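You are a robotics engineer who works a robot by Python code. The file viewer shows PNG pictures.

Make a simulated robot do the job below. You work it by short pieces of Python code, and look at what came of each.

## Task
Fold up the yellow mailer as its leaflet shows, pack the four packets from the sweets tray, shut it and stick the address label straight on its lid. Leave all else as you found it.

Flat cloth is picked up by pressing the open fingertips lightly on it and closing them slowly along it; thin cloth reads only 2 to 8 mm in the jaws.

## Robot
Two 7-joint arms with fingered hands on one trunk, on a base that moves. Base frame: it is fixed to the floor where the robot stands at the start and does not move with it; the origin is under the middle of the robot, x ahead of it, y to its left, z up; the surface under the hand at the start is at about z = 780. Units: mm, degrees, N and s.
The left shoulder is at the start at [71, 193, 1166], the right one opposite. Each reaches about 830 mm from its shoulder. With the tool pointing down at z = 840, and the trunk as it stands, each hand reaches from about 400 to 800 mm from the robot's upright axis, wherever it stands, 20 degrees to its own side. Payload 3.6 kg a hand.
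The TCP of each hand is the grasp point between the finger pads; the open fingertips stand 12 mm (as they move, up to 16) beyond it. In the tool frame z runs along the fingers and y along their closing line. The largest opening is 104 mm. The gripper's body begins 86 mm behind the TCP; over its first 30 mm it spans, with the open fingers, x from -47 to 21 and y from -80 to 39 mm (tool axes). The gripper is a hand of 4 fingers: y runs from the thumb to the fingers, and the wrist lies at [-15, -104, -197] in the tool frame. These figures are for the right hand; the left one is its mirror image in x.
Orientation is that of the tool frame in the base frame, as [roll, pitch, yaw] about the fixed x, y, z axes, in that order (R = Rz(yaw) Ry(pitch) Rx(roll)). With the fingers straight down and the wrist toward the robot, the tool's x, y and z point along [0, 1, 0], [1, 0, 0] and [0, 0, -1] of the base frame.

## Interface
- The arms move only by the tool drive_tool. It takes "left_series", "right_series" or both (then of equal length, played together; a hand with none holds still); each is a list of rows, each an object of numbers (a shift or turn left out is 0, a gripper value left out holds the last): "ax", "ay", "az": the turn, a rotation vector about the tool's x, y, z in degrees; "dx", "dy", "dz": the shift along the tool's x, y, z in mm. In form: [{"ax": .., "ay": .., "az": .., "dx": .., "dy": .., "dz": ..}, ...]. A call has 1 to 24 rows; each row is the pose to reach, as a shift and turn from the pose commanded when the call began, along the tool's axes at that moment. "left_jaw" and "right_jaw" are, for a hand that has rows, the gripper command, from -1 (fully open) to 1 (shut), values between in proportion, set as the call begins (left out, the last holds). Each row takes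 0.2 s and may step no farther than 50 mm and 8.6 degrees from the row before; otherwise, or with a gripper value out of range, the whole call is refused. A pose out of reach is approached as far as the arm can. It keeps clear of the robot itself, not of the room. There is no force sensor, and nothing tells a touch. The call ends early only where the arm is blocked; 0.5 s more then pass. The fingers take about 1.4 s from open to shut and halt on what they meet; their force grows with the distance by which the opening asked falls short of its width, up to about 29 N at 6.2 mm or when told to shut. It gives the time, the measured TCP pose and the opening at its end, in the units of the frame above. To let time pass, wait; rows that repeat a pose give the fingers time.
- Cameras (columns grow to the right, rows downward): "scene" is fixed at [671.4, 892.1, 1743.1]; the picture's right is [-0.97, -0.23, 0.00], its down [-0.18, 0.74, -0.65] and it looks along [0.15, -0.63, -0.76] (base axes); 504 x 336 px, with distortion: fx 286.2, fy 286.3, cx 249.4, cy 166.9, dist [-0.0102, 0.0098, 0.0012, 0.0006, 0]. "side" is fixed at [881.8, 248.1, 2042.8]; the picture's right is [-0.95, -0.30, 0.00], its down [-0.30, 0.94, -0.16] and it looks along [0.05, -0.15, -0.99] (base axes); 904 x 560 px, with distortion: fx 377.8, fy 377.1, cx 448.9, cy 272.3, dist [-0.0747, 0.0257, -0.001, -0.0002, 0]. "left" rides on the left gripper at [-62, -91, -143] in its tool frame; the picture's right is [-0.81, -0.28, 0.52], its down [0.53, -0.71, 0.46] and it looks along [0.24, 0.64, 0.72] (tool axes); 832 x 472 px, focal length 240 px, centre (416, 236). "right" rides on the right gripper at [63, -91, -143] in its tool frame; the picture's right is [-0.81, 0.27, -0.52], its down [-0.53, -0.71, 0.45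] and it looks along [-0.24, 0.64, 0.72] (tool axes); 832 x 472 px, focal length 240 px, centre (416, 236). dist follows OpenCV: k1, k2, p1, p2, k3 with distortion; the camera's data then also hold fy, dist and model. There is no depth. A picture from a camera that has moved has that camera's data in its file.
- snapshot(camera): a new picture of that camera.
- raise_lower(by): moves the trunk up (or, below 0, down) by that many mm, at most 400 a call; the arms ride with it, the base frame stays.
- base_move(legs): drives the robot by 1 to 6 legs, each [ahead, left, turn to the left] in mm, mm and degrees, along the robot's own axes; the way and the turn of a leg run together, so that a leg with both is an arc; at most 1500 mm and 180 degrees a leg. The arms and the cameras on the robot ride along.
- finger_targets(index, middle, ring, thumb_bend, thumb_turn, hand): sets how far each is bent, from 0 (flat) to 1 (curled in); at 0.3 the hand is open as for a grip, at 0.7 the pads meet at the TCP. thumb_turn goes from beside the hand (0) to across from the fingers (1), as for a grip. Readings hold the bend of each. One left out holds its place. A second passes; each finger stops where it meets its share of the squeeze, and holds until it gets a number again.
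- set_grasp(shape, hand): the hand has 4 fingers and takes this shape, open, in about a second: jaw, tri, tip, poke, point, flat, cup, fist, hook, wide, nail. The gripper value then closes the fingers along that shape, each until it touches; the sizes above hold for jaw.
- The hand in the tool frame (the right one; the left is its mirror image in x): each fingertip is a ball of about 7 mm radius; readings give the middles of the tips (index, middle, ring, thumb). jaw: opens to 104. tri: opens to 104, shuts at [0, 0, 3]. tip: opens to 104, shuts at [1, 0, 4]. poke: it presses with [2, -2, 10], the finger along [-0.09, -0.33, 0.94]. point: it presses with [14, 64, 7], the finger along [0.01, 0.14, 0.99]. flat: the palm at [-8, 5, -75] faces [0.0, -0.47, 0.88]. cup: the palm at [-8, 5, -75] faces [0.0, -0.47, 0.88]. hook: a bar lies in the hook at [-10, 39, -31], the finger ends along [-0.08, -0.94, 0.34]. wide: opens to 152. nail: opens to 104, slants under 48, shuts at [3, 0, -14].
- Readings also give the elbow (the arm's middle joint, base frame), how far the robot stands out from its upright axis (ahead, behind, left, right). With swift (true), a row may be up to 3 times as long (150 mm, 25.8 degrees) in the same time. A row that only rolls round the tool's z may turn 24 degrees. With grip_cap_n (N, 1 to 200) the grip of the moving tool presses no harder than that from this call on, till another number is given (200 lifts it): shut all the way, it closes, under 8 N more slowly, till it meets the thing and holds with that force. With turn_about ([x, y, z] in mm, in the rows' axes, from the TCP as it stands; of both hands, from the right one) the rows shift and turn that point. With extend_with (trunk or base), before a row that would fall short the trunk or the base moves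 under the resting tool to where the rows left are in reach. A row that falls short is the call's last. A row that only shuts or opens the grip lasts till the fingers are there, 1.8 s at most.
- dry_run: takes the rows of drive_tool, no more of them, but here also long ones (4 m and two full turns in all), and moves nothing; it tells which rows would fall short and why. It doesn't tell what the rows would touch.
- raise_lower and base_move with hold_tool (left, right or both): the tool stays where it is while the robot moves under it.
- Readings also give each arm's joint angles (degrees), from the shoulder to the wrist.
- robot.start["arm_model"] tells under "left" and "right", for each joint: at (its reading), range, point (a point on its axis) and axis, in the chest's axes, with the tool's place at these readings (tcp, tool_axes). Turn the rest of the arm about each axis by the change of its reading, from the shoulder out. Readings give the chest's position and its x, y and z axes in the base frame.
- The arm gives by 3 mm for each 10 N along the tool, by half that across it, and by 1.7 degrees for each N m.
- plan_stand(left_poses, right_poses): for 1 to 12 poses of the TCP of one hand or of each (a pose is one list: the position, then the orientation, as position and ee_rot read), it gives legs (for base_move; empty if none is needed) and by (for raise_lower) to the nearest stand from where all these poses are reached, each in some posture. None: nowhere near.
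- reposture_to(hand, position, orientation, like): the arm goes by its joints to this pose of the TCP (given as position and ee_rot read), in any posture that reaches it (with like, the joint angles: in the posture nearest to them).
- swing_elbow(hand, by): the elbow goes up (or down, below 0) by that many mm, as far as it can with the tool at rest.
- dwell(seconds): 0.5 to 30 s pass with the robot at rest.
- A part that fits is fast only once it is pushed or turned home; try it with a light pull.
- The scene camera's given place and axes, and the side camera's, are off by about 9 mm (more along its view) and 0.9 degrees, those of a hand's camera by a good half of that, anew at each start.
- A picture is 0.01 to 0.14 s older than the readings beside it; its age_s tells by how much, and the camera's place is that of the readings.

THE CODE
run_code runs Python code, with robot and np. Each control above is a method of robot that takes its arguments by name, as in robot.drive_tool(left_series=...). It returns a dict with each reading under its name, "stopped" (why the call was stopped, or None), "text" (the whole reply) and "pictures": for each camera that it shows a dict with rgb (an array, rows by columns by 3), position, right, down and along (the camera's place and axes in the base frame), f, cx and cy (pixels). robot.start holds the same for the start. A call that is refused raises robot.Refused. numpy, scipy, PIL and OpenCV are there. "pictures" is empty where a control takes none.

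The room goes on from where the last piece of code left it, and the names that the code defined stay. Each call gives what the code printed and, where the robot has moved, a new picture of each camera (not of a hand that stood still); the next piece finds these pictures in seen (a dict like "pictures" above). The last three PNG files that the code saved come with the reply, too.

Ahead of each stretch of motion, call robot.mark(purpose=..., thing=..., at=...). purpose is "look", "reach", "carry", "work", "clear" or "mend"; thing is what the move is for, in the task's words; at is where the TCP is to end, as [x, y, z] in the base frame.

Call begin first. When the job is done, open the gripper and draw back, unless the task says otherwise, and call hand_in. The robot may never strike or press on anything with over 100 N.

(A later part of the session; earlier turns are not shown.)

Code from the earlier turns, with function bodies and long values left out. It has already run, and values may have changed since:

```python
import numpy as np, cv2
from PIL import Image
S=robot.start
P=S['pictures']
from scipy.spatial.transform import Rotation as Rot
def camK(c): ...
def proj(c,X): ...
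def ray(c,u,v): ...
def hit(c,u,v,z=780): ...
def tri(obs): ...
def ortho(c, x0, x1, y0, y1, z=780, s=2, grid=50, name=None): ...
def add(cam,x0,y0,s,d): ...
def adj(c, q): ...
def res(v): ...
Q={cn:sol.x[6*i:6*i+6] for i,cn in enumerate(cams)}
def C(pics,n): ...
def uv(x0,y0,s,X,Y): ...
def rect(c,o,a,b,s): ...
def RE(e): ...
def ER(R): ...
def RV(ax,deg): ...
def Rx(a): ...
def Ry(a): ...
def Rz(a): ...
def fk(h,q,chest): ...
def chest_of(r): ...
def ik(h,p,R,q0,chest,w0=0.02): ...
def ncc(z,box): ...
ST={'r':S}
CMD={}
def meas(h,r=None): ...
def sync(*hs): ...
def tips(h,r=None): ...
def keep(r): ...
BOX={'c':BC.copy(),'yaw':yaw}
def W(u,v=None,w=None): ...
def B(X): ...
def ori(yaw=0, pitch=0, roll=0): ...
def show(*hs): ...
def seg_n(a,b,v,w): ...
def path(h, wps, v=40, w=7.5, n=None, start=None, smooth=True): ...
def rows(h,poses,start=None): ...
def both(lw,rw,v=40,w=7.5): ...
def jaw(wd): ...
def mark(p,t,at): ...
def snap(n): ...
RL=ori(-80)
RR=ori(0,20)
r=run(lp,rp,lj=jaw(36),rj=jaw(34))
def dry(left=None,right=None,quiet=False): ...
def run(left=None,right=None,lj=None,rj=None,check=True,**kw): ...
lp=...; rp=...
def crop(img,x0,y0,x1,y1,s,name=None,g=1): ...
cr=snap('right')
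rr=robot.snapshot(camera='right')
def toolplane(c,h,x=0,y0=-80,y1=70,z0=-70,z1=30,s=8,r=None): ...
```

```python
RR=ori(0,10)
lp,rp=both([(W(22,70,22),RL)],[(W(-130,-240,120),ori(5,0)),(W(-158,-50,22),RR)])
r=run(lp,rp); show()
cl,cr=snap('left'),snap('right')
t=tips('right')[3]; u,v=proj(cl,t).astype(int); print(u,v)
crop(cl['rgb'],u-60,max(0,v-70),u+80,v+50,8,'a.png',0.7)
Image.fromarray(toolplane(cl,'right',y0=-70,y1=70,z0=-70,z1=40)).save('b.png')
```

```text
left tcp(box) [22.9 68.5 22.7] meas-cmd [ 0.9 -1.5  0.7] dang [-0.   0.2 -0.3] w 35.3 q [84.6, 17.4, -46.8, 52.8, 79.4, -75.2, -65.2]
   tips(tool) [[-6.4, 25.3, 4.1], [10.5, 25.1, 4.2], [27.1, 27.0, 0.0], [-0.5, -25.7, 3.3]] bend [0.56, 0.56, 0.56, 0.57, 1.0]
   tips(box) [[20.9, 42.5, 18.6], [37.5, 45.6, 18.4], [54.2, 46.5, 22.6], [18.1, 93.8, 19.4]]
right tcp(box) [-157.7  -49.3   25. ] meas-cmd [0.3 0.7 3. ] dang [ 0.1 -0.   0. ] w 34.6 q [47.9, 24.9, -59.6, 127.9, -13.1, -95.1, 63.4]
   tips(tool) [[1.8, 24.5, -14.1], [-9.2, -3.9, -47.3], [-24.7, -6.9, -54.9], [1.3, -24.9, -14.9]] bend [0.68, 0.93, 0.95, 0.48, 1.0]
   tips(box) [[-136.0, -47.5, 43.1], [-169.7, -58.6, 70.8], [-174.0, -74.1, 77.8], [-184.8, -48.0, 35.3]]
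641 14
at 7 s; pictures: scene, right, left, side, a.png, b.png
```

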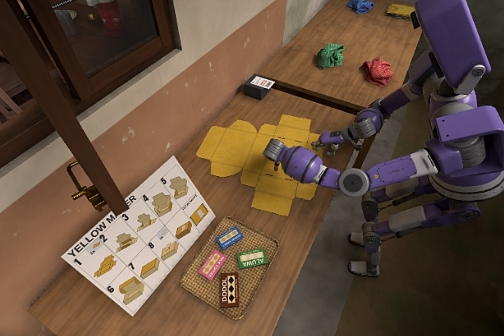

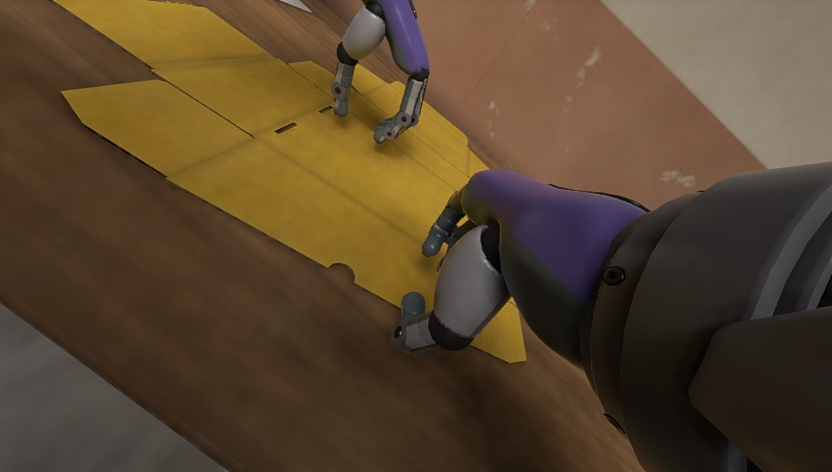

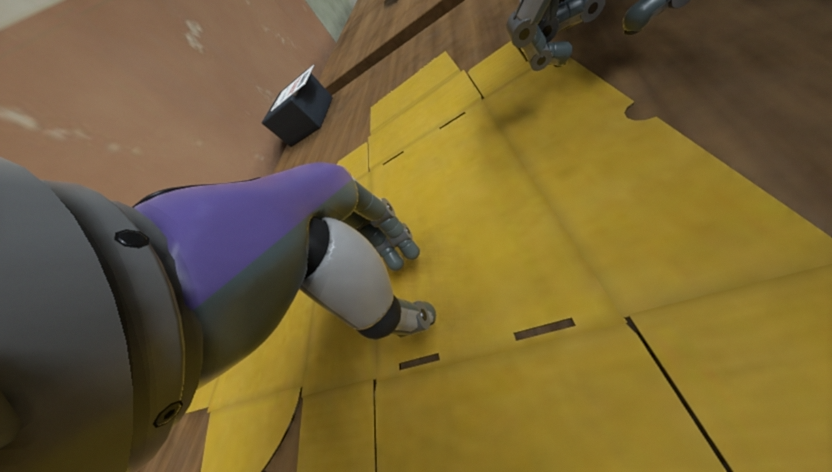

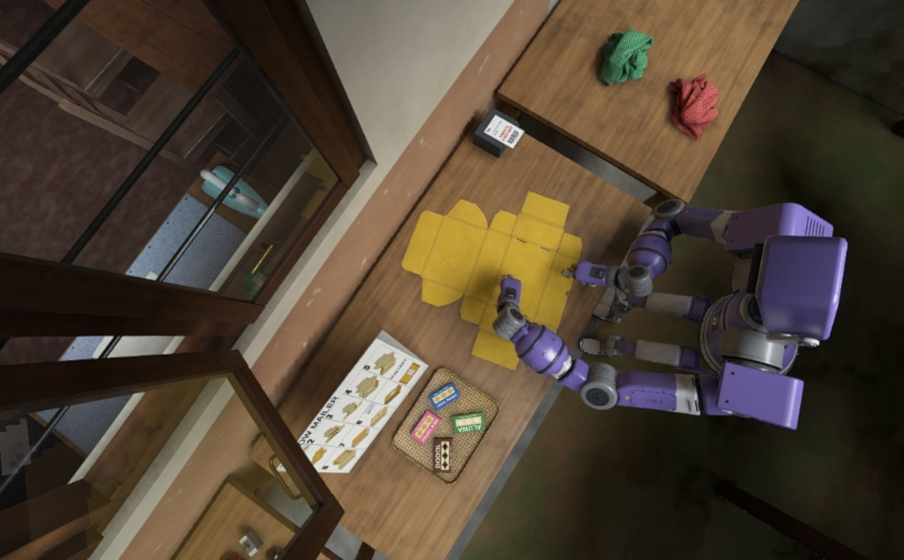

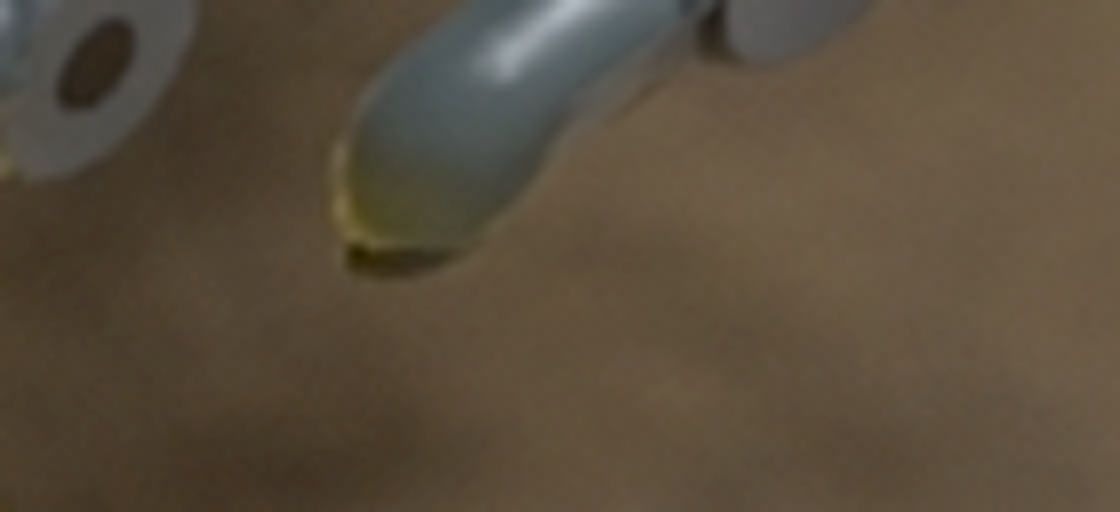

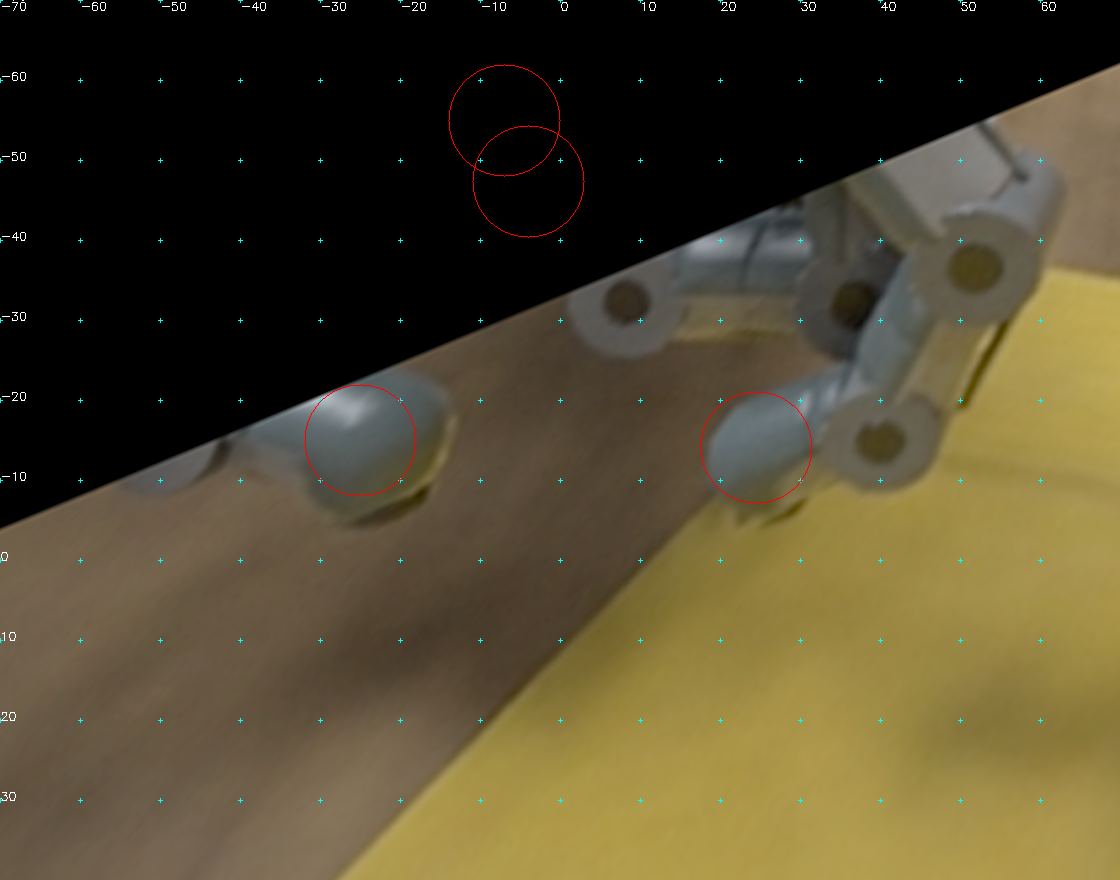

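```python
def at(tip,X,R): return (np.array(X,float)-R@np.array(tip,float),R)
TH=np.array(ST['r']['right_fingertips'][3])
RR=ori(0,3)
lp,rp=both([(W(22,70,8),RL)],[at(TH,W(-176,-50,10),RR)],v=8)
mark('reach','yellow mailer',rp[-1][0])
r=run(lp,rp); show()
def boxortho(c,u0,u1,v0,v1,w=0,s=3,grid=20,name=None):
    U,V=np.meshgrid(np.arange(u1,u0,-1/s),np.arange(v1,v0,-1/s),indexing='ij')
    q=proj(c,W(np.stack([U,V,np.full_like(U,w)],-1))).astype(np.float32)
    im=cv2.remap(c['rgb'],q[...,0],q[...,1],cv2.INTER_CUBIC); im=(255*(im/255.)**0.75).astype(np.uint8)
    for u in np.arange(np.ceil(u0/grid)*grid,u1,grid):
        cv2.putText(im,str(int(u)),(0,int((u1-u)*s)+4),0,0.4,(255,255,255),1)
        for v in np.arange(np.ceil(v0/grid)*grid,v1,grid): cv2.drawMarker(im,(int((v1-v)*s),int((u1-u)*s)),(0,255,255),0,5,1)
    for v in np.arange(np.ceil(v0/grid)*grid,v1,grid): cv2.putText(im,str(int(v)),(int((v1-v)*s)-12,10),0,0.4,(255,255,255),1)
    if name: Image.fromarray(im).save(name)
    return im
cl,cr=snap('left'),snap('right')
boxortho(cl,-220,100,-160,160,name='a.png');boxortho(cr,-220,100,-160,160,name='b.png')
Image.fromarray(toolplane(cl,'right',y0=-70,y1=70,z0=-50,z1=30)).save('c.png')
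```

```text
left tcp(box) [21.9 68.9 10.7] meas-cmd [-0.1 -1.1  2.7] dang [-0.2 -0.  -0.2] w 35.6 q [83.6, 17.1, -46.7, 51.6, 79.2, -74.0, -66.7]
   tips(tool) [[-6.4, 25.3, 4.1], [10.5, 25.1, 4.2], [27.1, 27.0, 0.0], [-0.5, -25.7, 3.3]] bend [0.56, 0.56, 0.56, 0.56, 1.0]
   tips(box) [[19.9, 42.9, 6.6], [36.5, 45.9, 6.5], [53.2, 46.9, 10.8], [17.0, 94.1, 7.3]]
right tcp(box) [-150.   -50.4   -3.9] meas-cmd [ 0.3  0.9 -0.4] dang [ 0.4 -0.2  0.1] w 34.6 q [48.8, 24.2, -57.2, 122.1, -5.0, -92.9, 62.5]
   tips(tool) [[1.8, 24.5, -14.1], [-9.2, -3.9, -47.3], [-24.7, -6.9, -54.9], [1.3, -24.9, -14.9]] bend [0.68, 0.93, 0.95, 0.48, 1.0]
   tips(box) [[-126.4, -48.6, 11.5], [-156.5, -59.9, 43.0], [-159.9, -75.5, 50.3], [-175.7, -49.3, 9.6]]
at 9 s; pictures: scene, right, left, side, a.png, b.png, c.png
```

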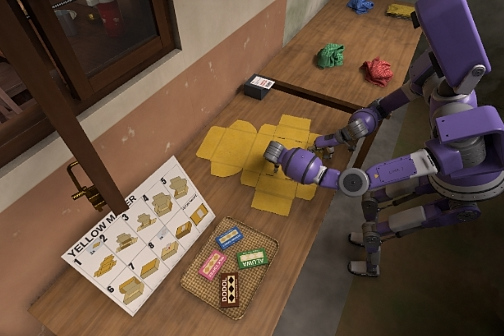

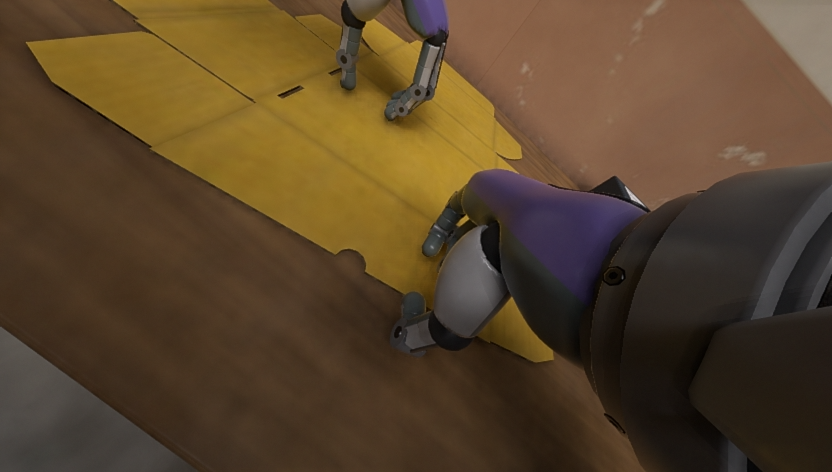

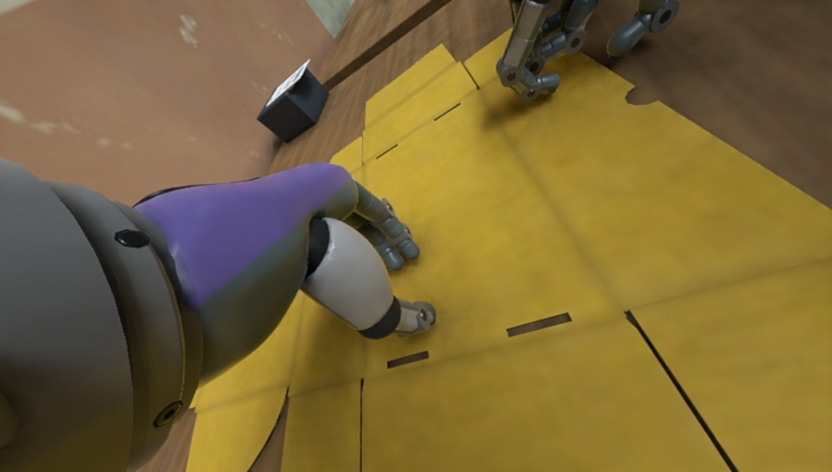

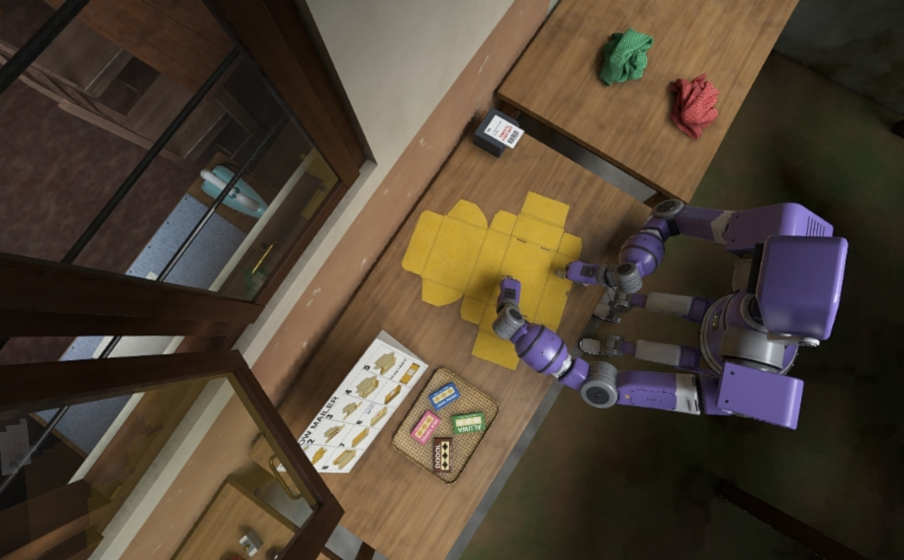

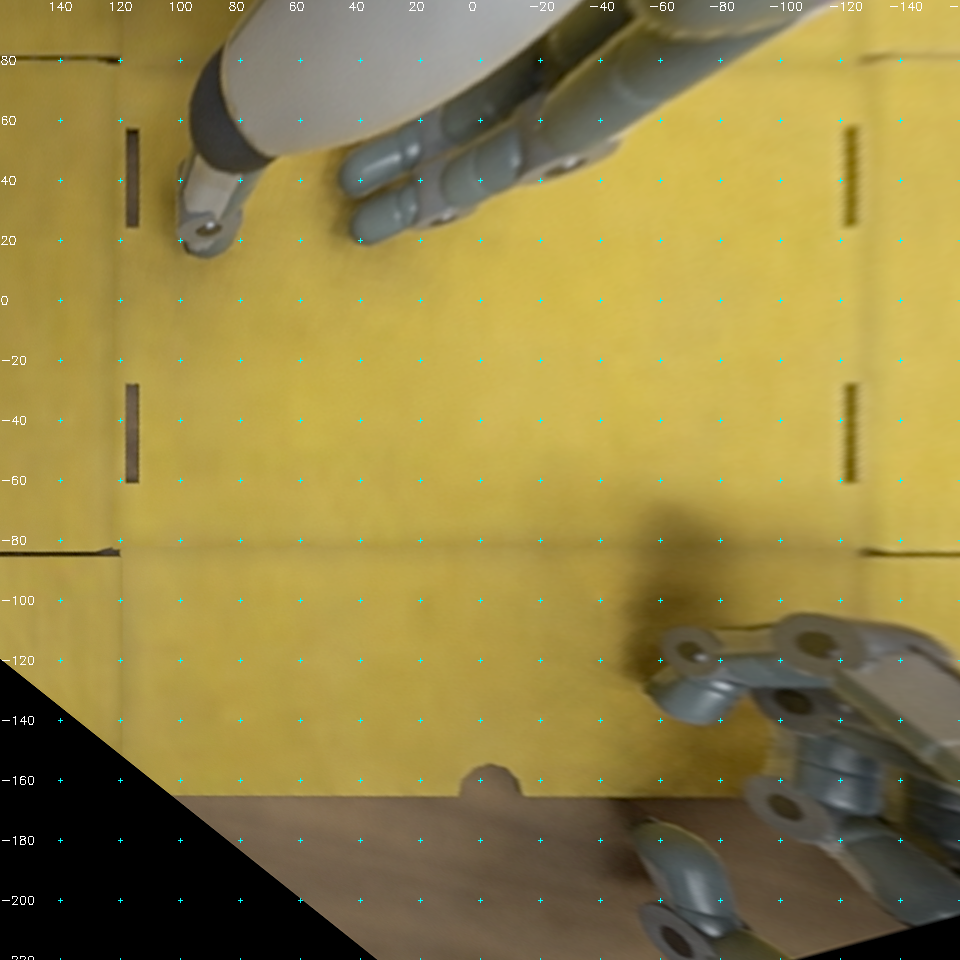

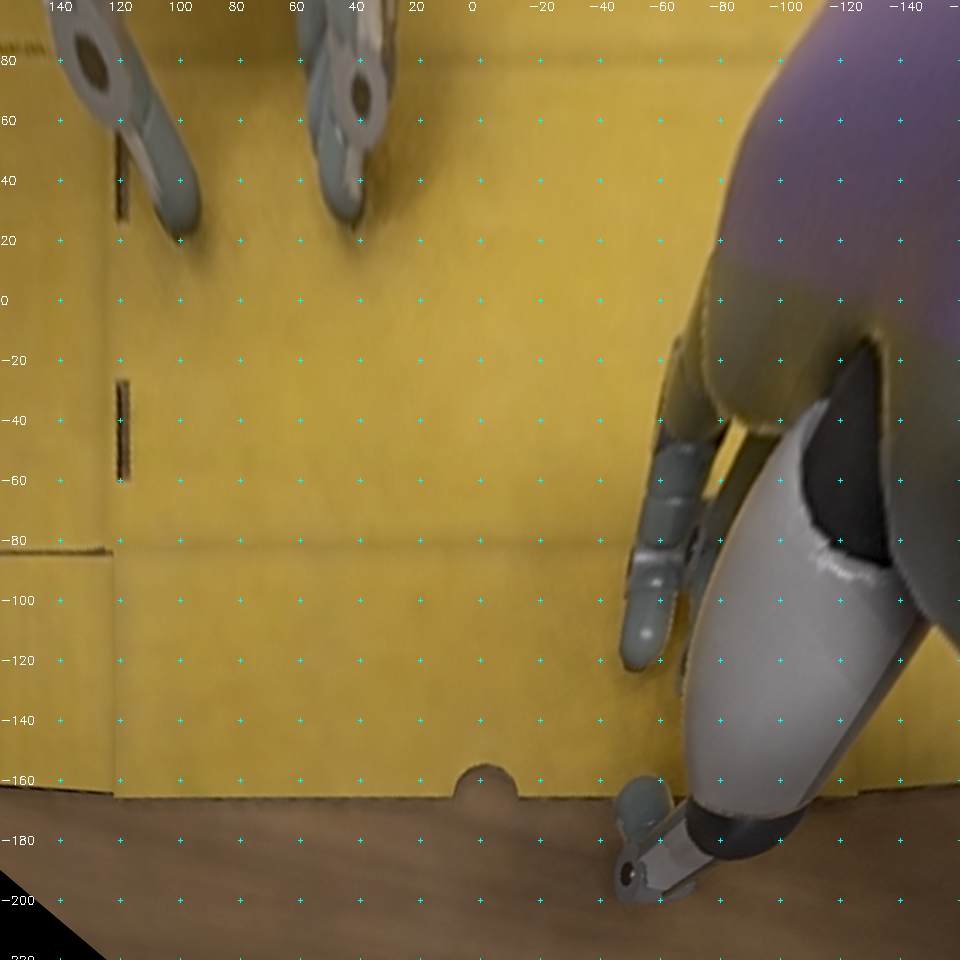

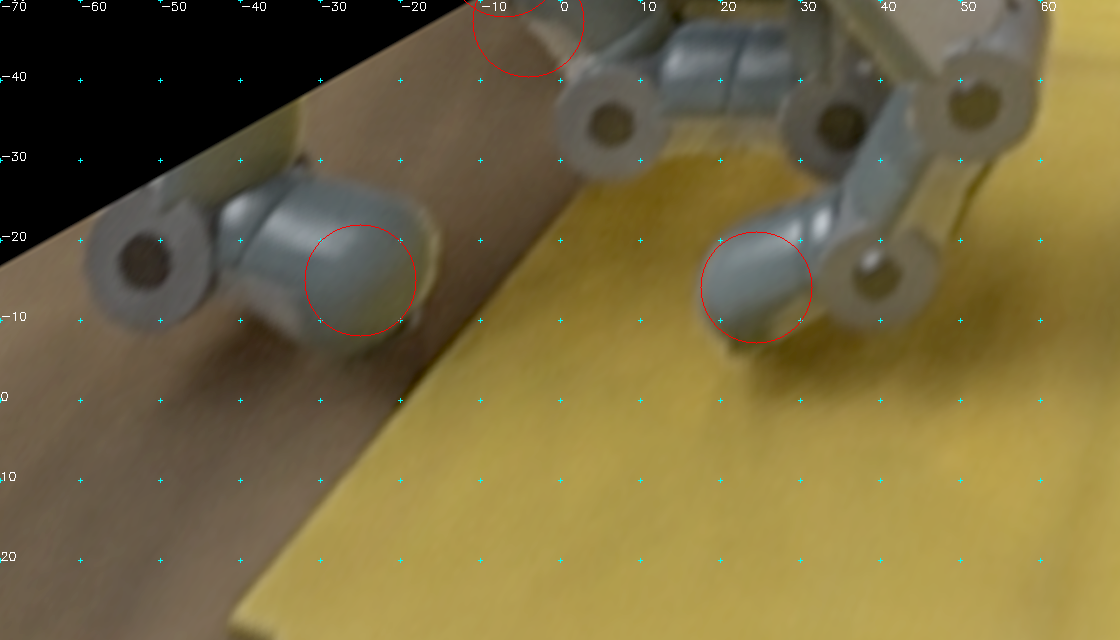

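```python
mark('work','yellow mailer',at(TH,W(-168,-50,4.5),RR)[0])
r=run(right=[at(TH,W(-176,-50,7),RR),at(TH,W(-175,-50,4.5),RR)]); show('right')
r=run(right=[at(TH,W(u,-50,4.5),RR) for u in(-172,-169.5,-168)]); show()
cl,cr=snap('left'),snap('right')
boxortho(cl,-220,100,-160,160,name='a.png')
Image.fromarray(toolplane(cl,'right',y0=-70,y1=70,z0=-50,z1=30)).save('c.png')
```

```text
right tcp(box) [-149.1  -50.1   -7.2] meas-cmd [0.2 1.2 1.8] dang [ 0.3 -0.3  0. ] w 34.6 q [48.5, 24.4, -57.2, 121.3, -5.3, -91.9, 62.7]
   tips(tool) [[1.8, 24.5, -14.1], [-9.2, -3.9, -47.3], [-24.7, -6.9, -54.9], [1.3, -24.9, -14.9]] bend [0.68, 0.93, 0.95, 0.48, 1.0]
   tips(box) [[-125.5, -48.4, 8.3], [-155.8, -59.6, 39.7], [-159.2, -75.1, 47.0], [-174.9, -48.9, 6.2]]
left tcp(box) [22.7 70.3 11.6] meas-cmd [0.7 0.3 3.6] dang [-0.1 -0.  -0.2] w 37.0 q [83.8, 16.9, -46.7, 51.0, 79.2, -74.0, -67.0]
   tips(tool) [[-6.4, 25.3, 4.1], [10.5, 25.1, 4.2], [27.1, 27.0, 0.0], [-0.5, -25.7, 3.3]] bend [0.56, 0.56, 0.56, 0.56, 1.0]
   tips(box) [[20.7, 44.3, 7.5], [37.3, 47.4, 7.4], [54.0, 48.4, 11.6], [17.8, 95.6, 8.2]]
right tcp(box) [-142.6  -51.5   -8.7] meas-cmd [-0.2 -0.2  0.3] dang [ 0.3 -0.4  0.1] w 34.7 q [49.1, 24.2, -56.7, 120.2, -4.6, -91.2, 62.3]
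   tips(tool) [[1.8, 24.5, -14.1], [-9.2, -3.9, -47.3], [-24.7, -6.9, -54.9], [1.3, -25.9, -14.8]] bend [0.68, 0.93, 0.95, 0.47, 1.0]
   tips(box) [[-118.9, -49.7, 6.8], [-149.2, -61.0, 38.2], [-152.6, -76.5, 45.5], [-169.3, -50.3, 4.5]]
at 11 s; pictures: scene, right, side, a.png, c.png
```

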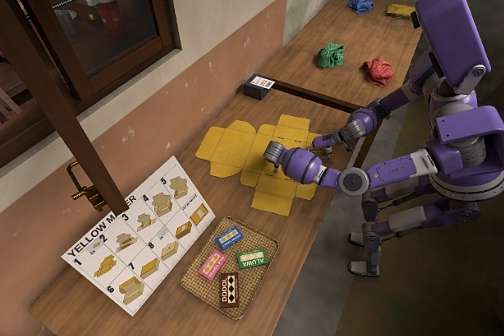

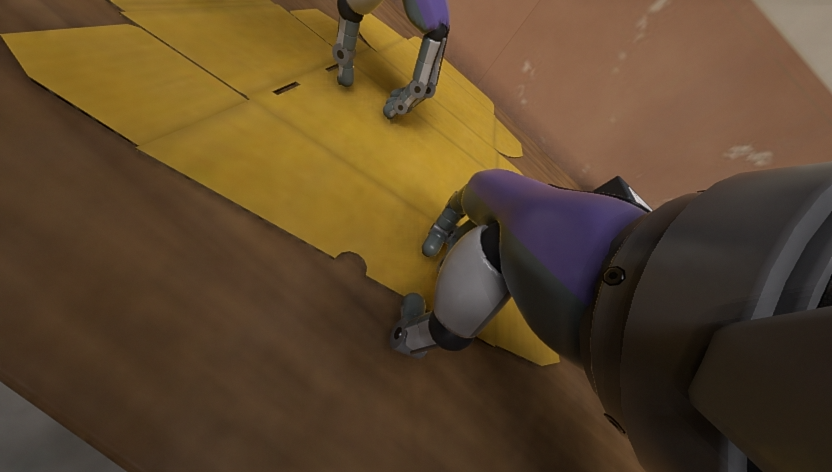

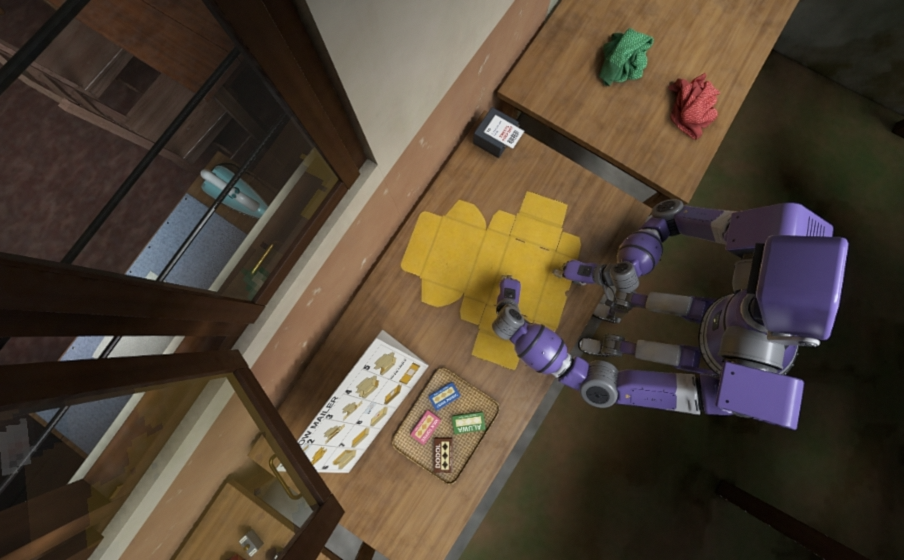

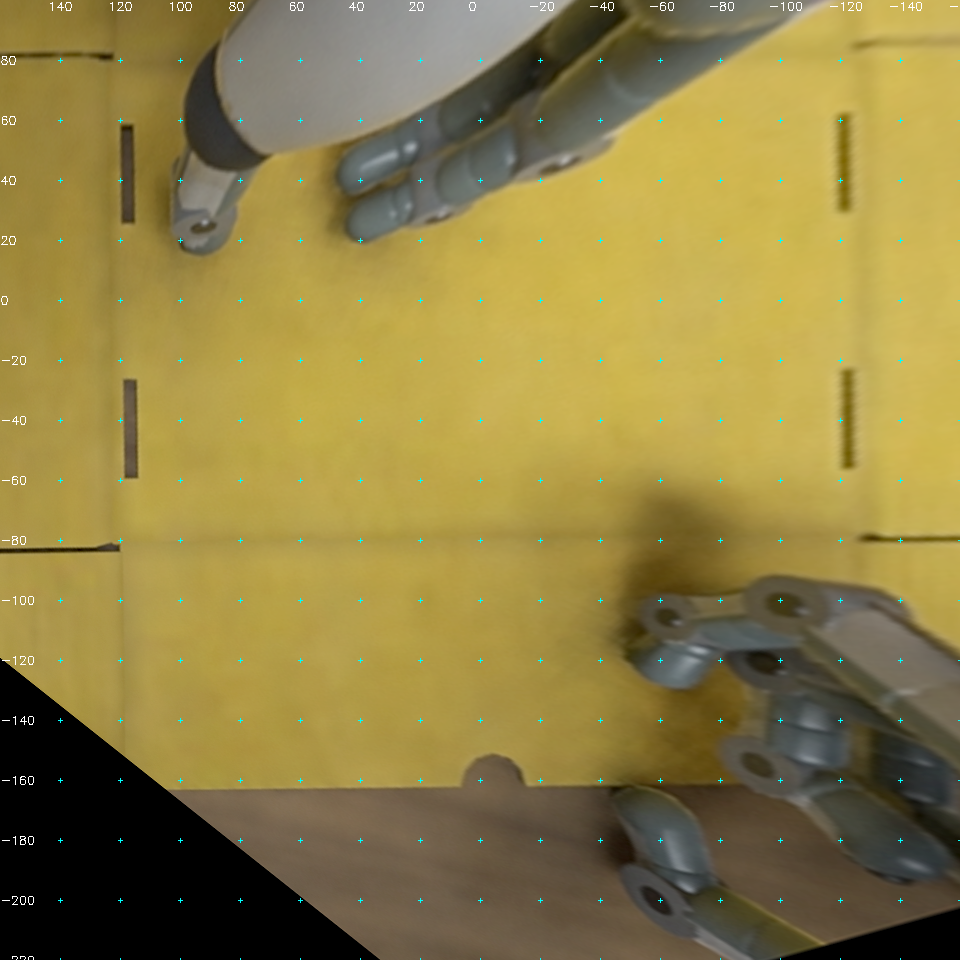

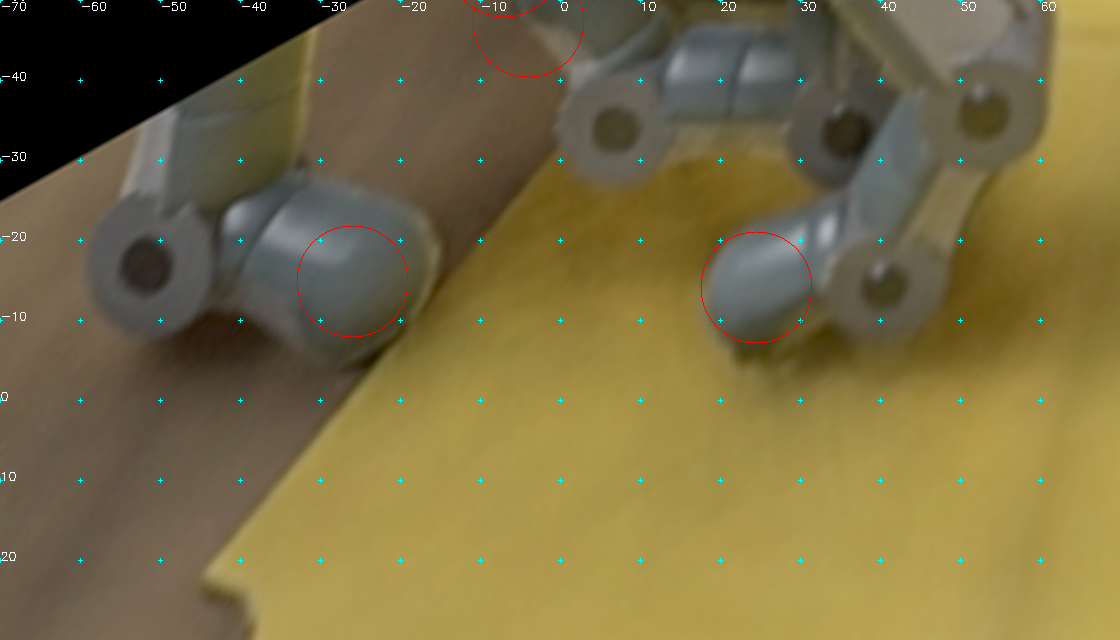

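```python
def arcF(phi,rad,v=-50,off=(0,0),uc=-79.5):
    a=np.radians(phi); return W(uc-rad*np.cos(a)+off[0],v,-1.5+rad*np.sin(a)+off[1])
ps=[at(TH,arcF(p,82-0.09*p,off=(-6.5,6)),ori(0,3+p*0.3)) for p in(1,3,6,10,14,18)]
mark('work','yellow mailer',ps[-1][0])
r=run(right=ps); show()
cl,cr=snap('left'),snap('right')
Image.fromarray(toolplane(cl,'right',y0=-70,y1=70,z0=-50,z1=30)).save('c.png')
```

```text
left tcp(box) [23.  70.5 11.5] meas-cmd [1.  0.5 3.5] dang [-0.1 -0.  -0.2] w 37.7 q [83.8, 16.9, -46.7, 50.9, 79.2, -74.0, -67.0]
   tips(tool) [[-6.4, 25.3, 4.1], [10.5, 25.1, 4.2], [27.1, 27.0, 0.0], [-0.5, -25.7, 3.3]] bend [0.56, 0.56, 0.56, 0.55, 1.0]
   tips(box) [[21.0, 44.4, 7.4], [37.6, 47.5, 7.3], [54.3, 48.5, 11.5], [18.1, 95.7, 8.1]]
right tcp(box) [-135.8  -51.2   18.3] meas-cmd [-0.1  0.1  0. ] dang [ 0.1 -0.2  0.2] w 34.8 q [49.7, 24.3, -57.3, 123.9, -9.1, -92.7, 62.1]
   tips(tool) [[1.8, 24.5, -14.1], [-9.2, -3.9, -47.3], [-24.7, -6.9, -54.9], [2.7, -25.3, -16.3]] bend [0.68, 0.93, 0.95, 0.49, 1.0]
   tips(box) [[-113.7, -49.4, 35.9], [-146.7, -60.6, 64.4], [-150.7, -76.1, 71.5], [-163.2, -48.7, 30.6]]
at 12 s; pictures: scene, right, side, c.png
```

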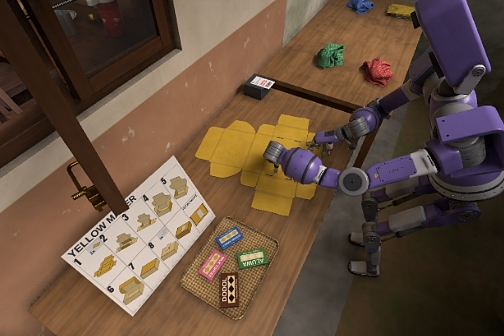

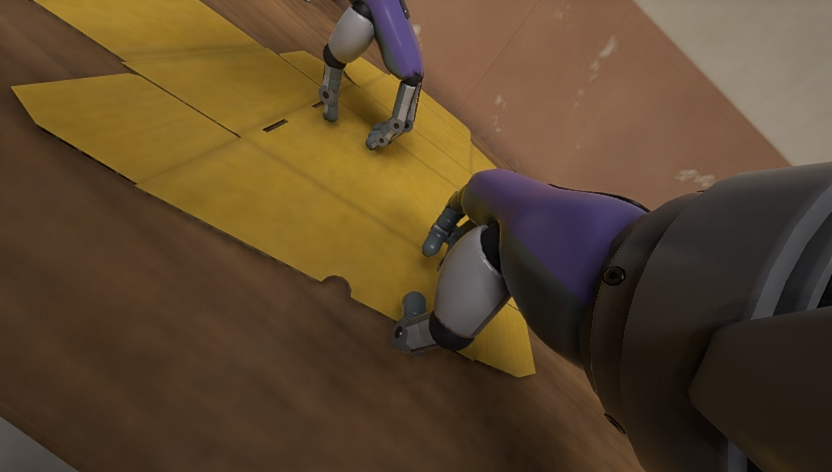

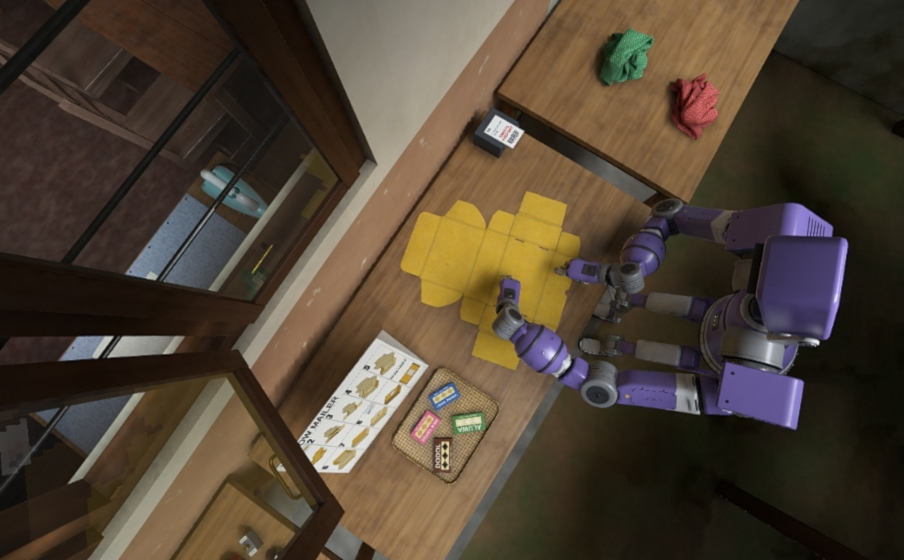

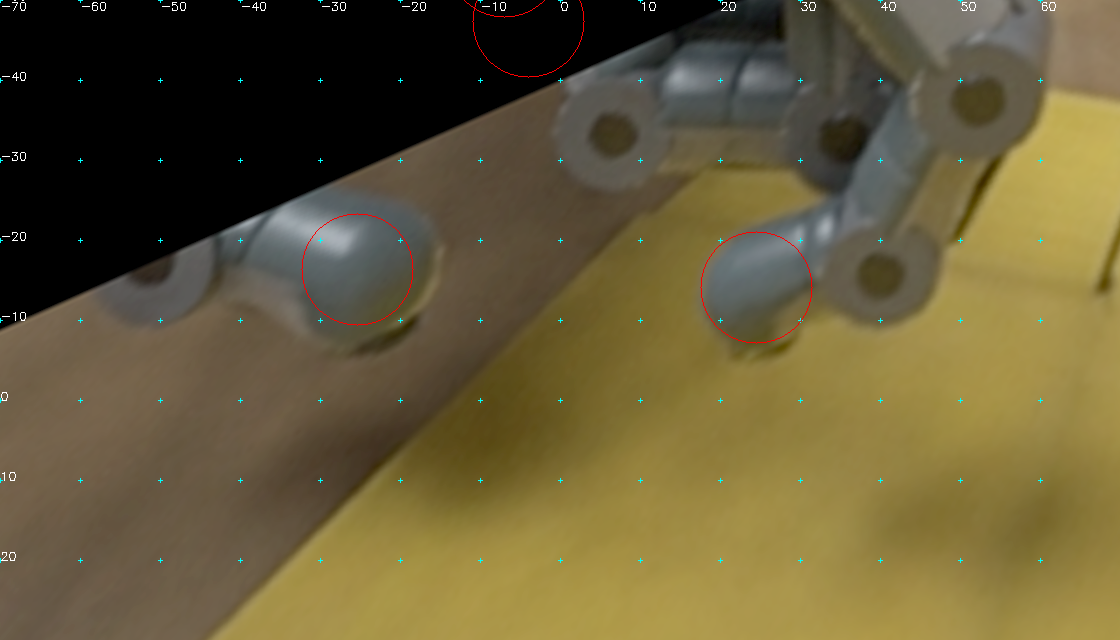

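```python
boxortho(C(P,'right'),-180,420,-310,220,s=2.2,name='a.png')
boxortho(C(P,'left'),-180,420,-310,220,s=2.2,name='b.png')
boxortho(cr,-200,60,-220,220,s=3,name='c.png');
```

```text
at 12 s; pictures: a.png, b.png, c.png
```

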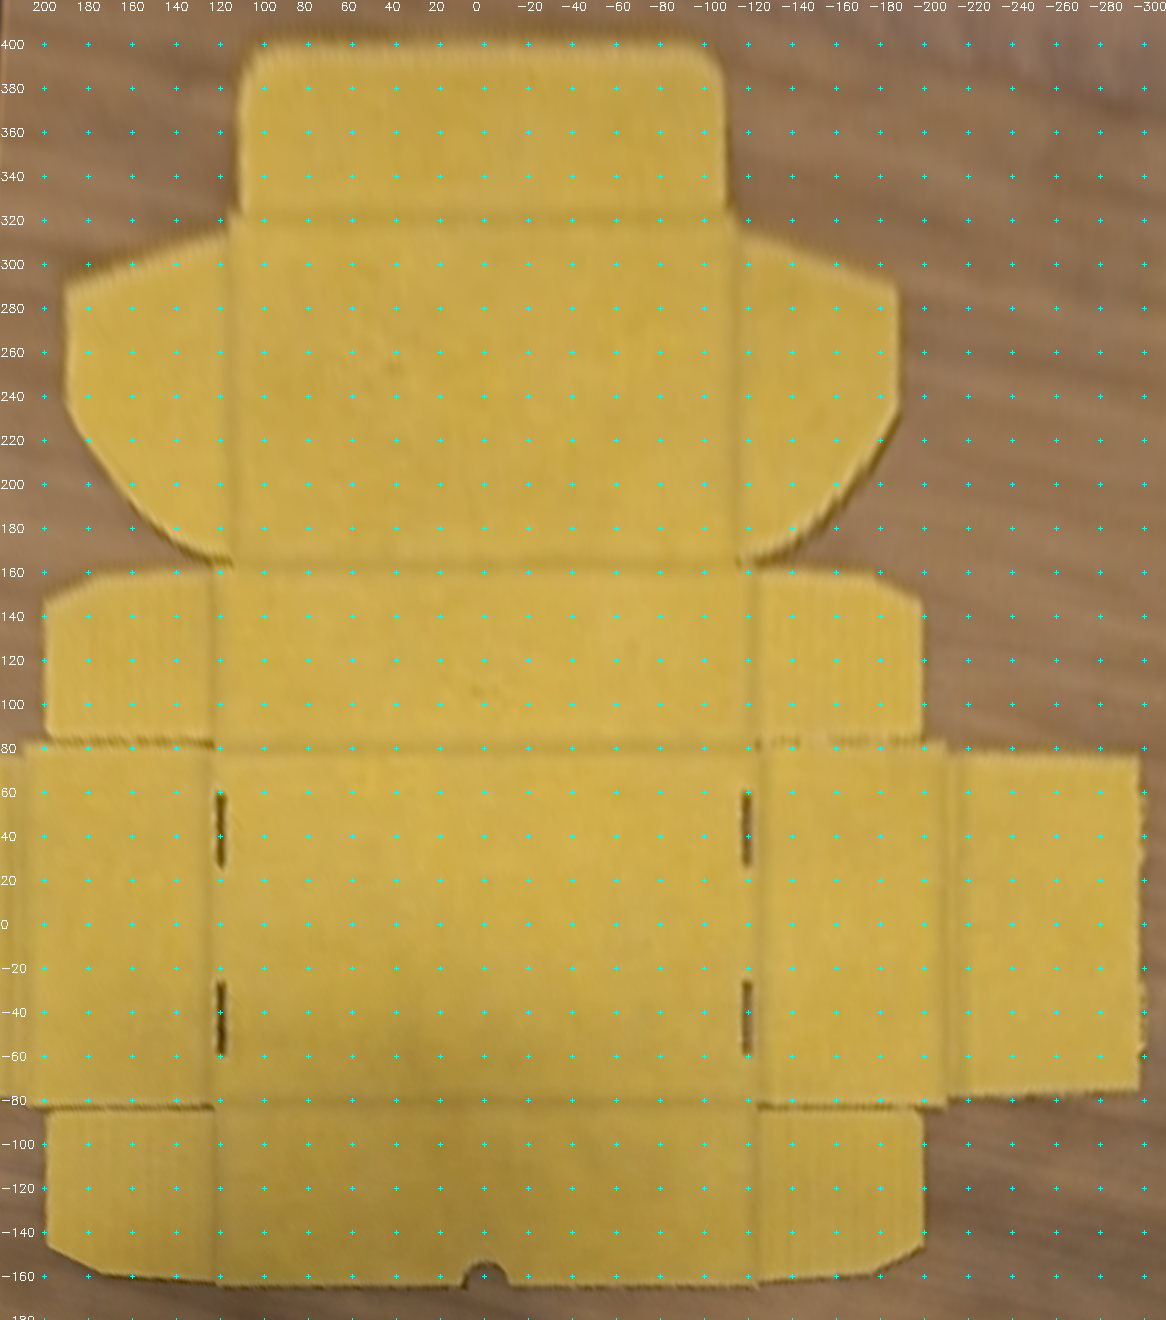

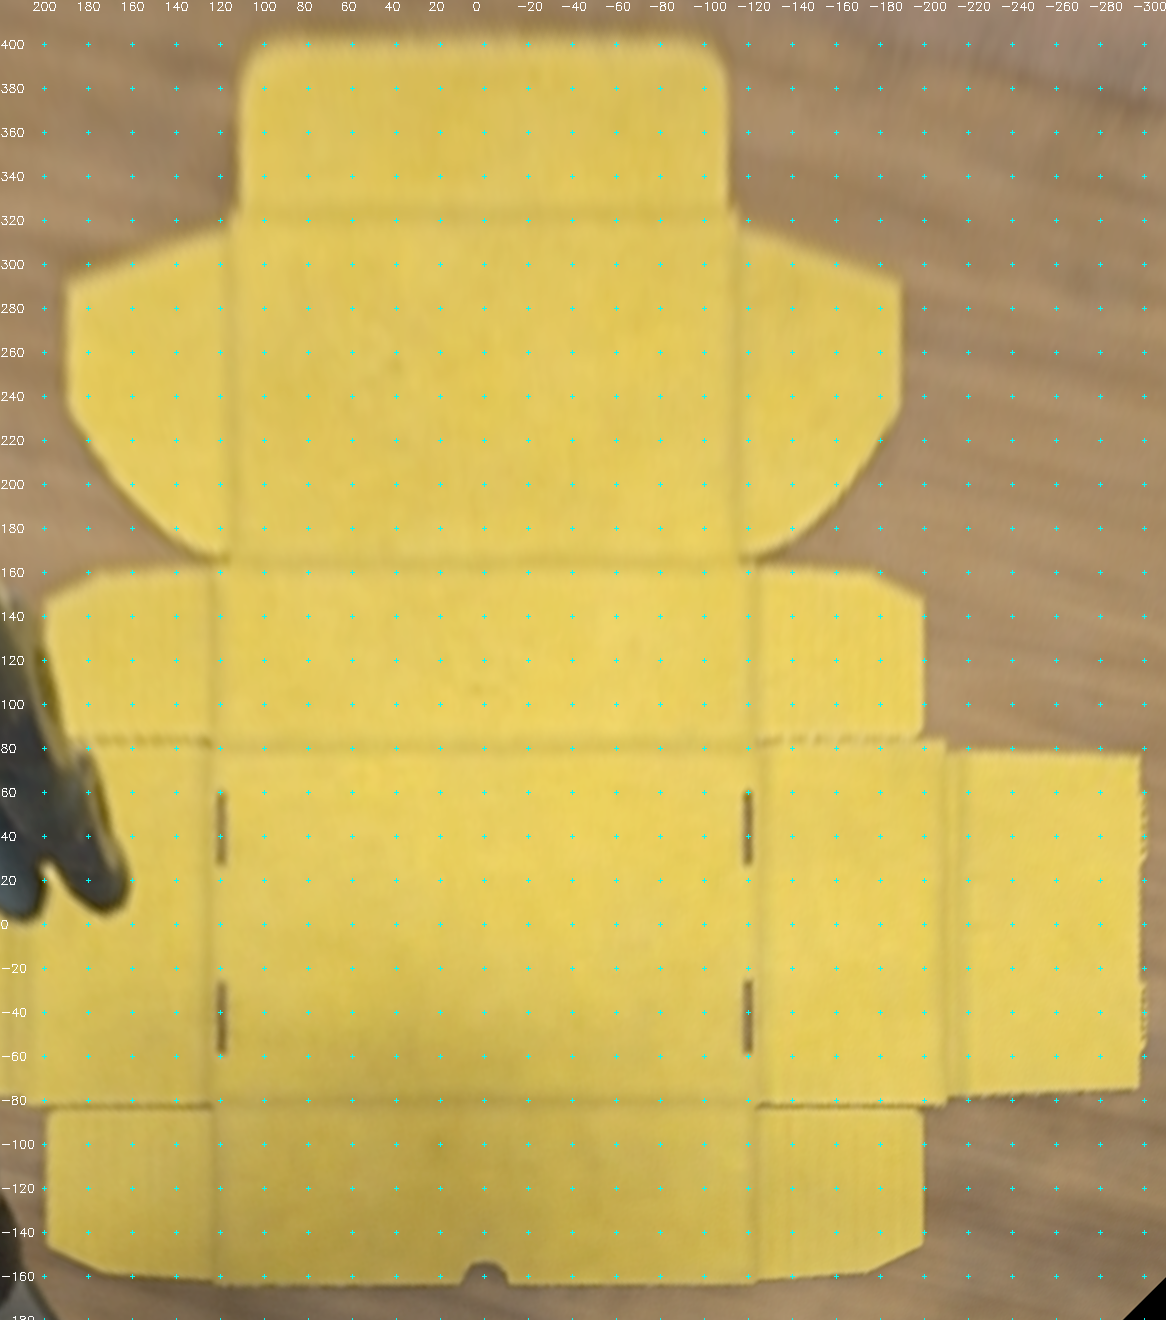

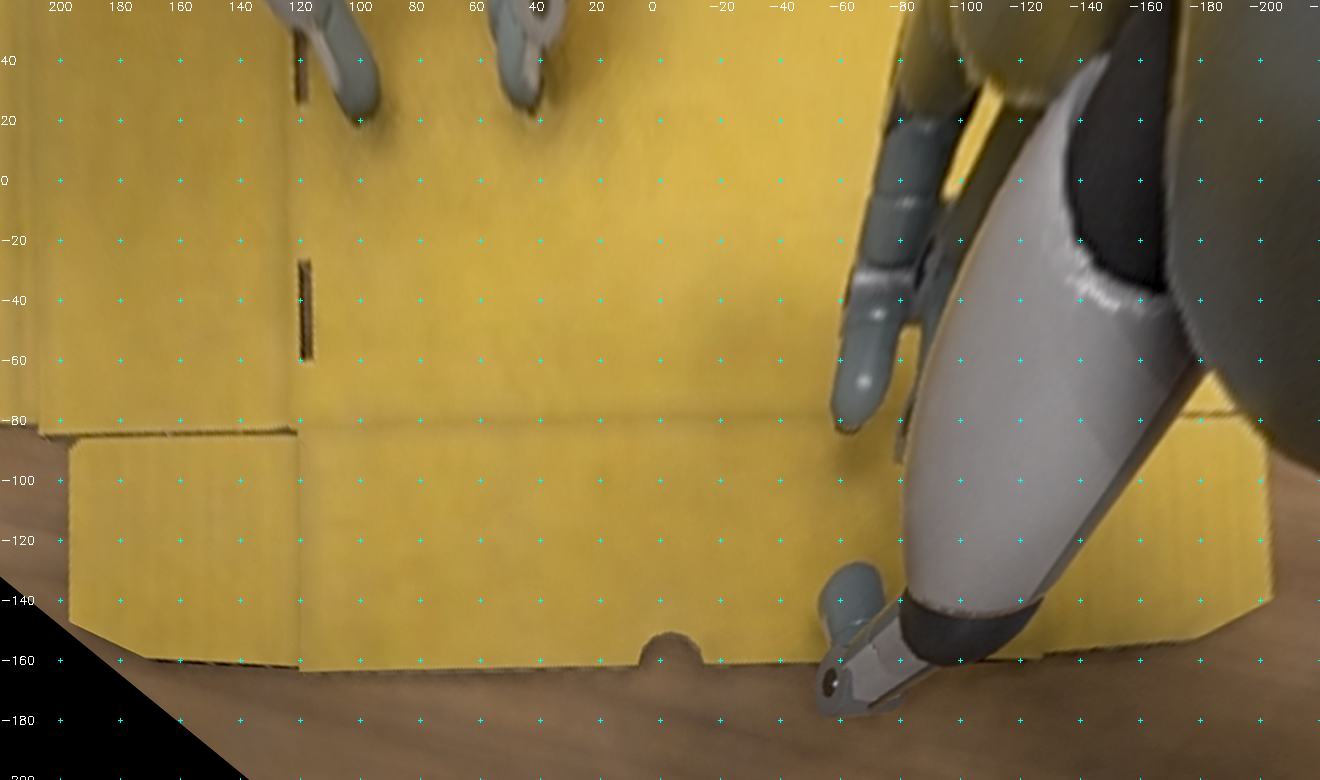

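```python
# fold model: name -> (parent, hinge point(u,v), outward dir(u,v), polygon)
def mir(p,su=1,sv=1): return [(su*a,sv*b) for a,b in p]
PAN={'base':(None,None,None,[(-81,-124.8),(81,-124.8),(81,124.8),(-81,124.8)])}
PAN['F']=('base',(-81,0),(-1,0),[(-81,-123),(-163.7,-123),(-163.7,-11),(-156,-8),(-153.5,0),(-156,8),(-163.7,11),(-163.7,123),(-81,123)])
PAN['B']=('base',(81,0),(1,0),[(81,-123),(163.7,-123),(163.7,123),(81,123)])
ear=[(84,123),(84,195),(88,199.3),(146,199.3),(158.5,175),(162,123)]
PAN['lid']=('B',(163.7,0),(1,0),[(163.7,-114),(322.5,-114),(322.5,114),(163.7,114)])
PAN['tuck']=('lid',(322.5,0),(1,0),[(322.5,-110),(385,-109),(396,-104),(402,-92),(402,92),(396,104),(385,109),(322.5,110)])
wing=[(166,114),(167,126),(174,141),(186,155),(208,173),(234.5,189),(288.5,189),(315,114)]
for s,n in((1,'L'),(-1,'R')):
    PAN['eF'+n]=('F',(0,s*123),(0,s),mir(ear,-1,s)); PAN['eB'+n]=('B',(0,s*123),(0,s),mir(ear,1,s))
    PAN['o'+n]=('base',(0,s*124.8),(0,s),mir([(-82.5,124.8),(-82.5,209.5),(82.5,209.5),(82.5,124.8)],1,s))
    PAN['s'+n]=('o'+n,(0,s*209.5),(0,s),mir([(-78.5,209.5),(-78.5,216),(78.5,216),(78.5,209.5)],1,s))
    PAN['i'+n]=('s'+n,(0,s*216),(0,s),mir([(-78.5,216),(-75,297.5),(75,297.5),(78.5,216)],1,s))
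    PAN['w'+n]=('lid',(0,s*114),(0,s),mir(wing,1,s))
ANG={k:0. for k in PAN if k!='base'}
def frames(A,box=None):
    box=box or BOX
    R=Rz(box['yaw'])@Rx(box.get('rx',0))@Ry(box.get('ry',0)) if (box.get('rx') or box.get('ry')) else Rz(box['yaw'])
    T={'base':(R,box['c'])}
    for k,(par,hp,d,_) in PAN.items():
        if par is None: continue
        ax=np.cross([d[0],d[1],0],[0,0,1.]); Ri=Rot.from_rotvec(ax*np.radians(A[k])).as_matrix(); p=np.array([hp[0],hp[1],0.])
        Rp,tp=T[par]; T[k]=(Rp@Ri,tp+Rp@(p-Ri@p))
    return T
def pt(k,u,v,w=0,A=None,box=None):
    R,t=frames({**ANG,**(A or {})},box)[k]; return t+R@np.array([u,v,w],float)
SLOTS=[[(a-16.3,s*117.4),(a+16.3,s*117.4),(a+16.3,s*121.8),(a-16.3,s*121.8)] for a in(-42.5,42.5) for s in(1,-1)]
def overlay(c,A=None,box=None,s=2,name=None,roi=None,g=0.8,only=None):
    A={**ANG,**(A or {})}; T=frames(A,box)
    H,Wd=c['rgb'].shape[:2]; x0,y0,x1,y1=roi or (0,0,Wd,H)
    im=crop(c['rgb'],x0,y0,x1,y1,s,g=g).copy()
    items=[(k,PAN[k][3]) for k in PAN]+[('base',p) for p in SLOTS]
    for k,poly in items:
        if only and k not in only: continue
        R,t=T[k]; X=np.array([t+R@np.array([a,b,0.]) for a,b in poly])
        for i in range(len(X)):
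            n=max(2,int(np.linalg.norm(X[i]-X[i-1])/4))
            q=proj(c,np.linspace(X[i-1],X[i],n))
            for a in q:
                if abs(a).max()<3000: cv2.circle(im,(int((a[0]+.5-x0)*s),int((a[1]+.5-y0)*s)),1,(0,0,255),-1)
    if name: Image.fromarray(im).save(name)
    return im
def samples():
    out=[]
    for k,poly in [(k,PAN[k][3]) for k in PAN]:
        p=np.array(poly,float)
        for i in range(len(p)):
            a,b=p[i-1],p[i]; L=np.linalg.norm(b-a); n=int(L/6)
            for f in (np.arange(n)+.5)/max(n,1): out.append((k,a+f*(b-a),(b-a)/L))
    return out
SMP=samples(); SK=np.array([list(PAN).index(s[0]) for s in SMP]); SP=np.array([[*s[1],0] for s in SMP]); SD=np.array([[*s[2],0] for s in SMP])
def smp3(A,box):
    T=frames(A,box); Rs=np.array([T[k][0] for k in PAN]); ts=np.array([T[k][1] for k in PAN])
    return np.einsum('nij,nj->ni',Rs[SK],SP)+ts[SK],np.einsum('nij,nj->ni',Rs[SK],SD),T
from matplotlib.path import Path as MPath
```

```text
Traceback (most recent call last):
  File "code16", line 57, in <module>
    from matplotlib.path import Path as MPath
ModuleNotFoundError: No module named 'matplotlib'
at 12 s; pictures: none, as the robot has not moved
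```

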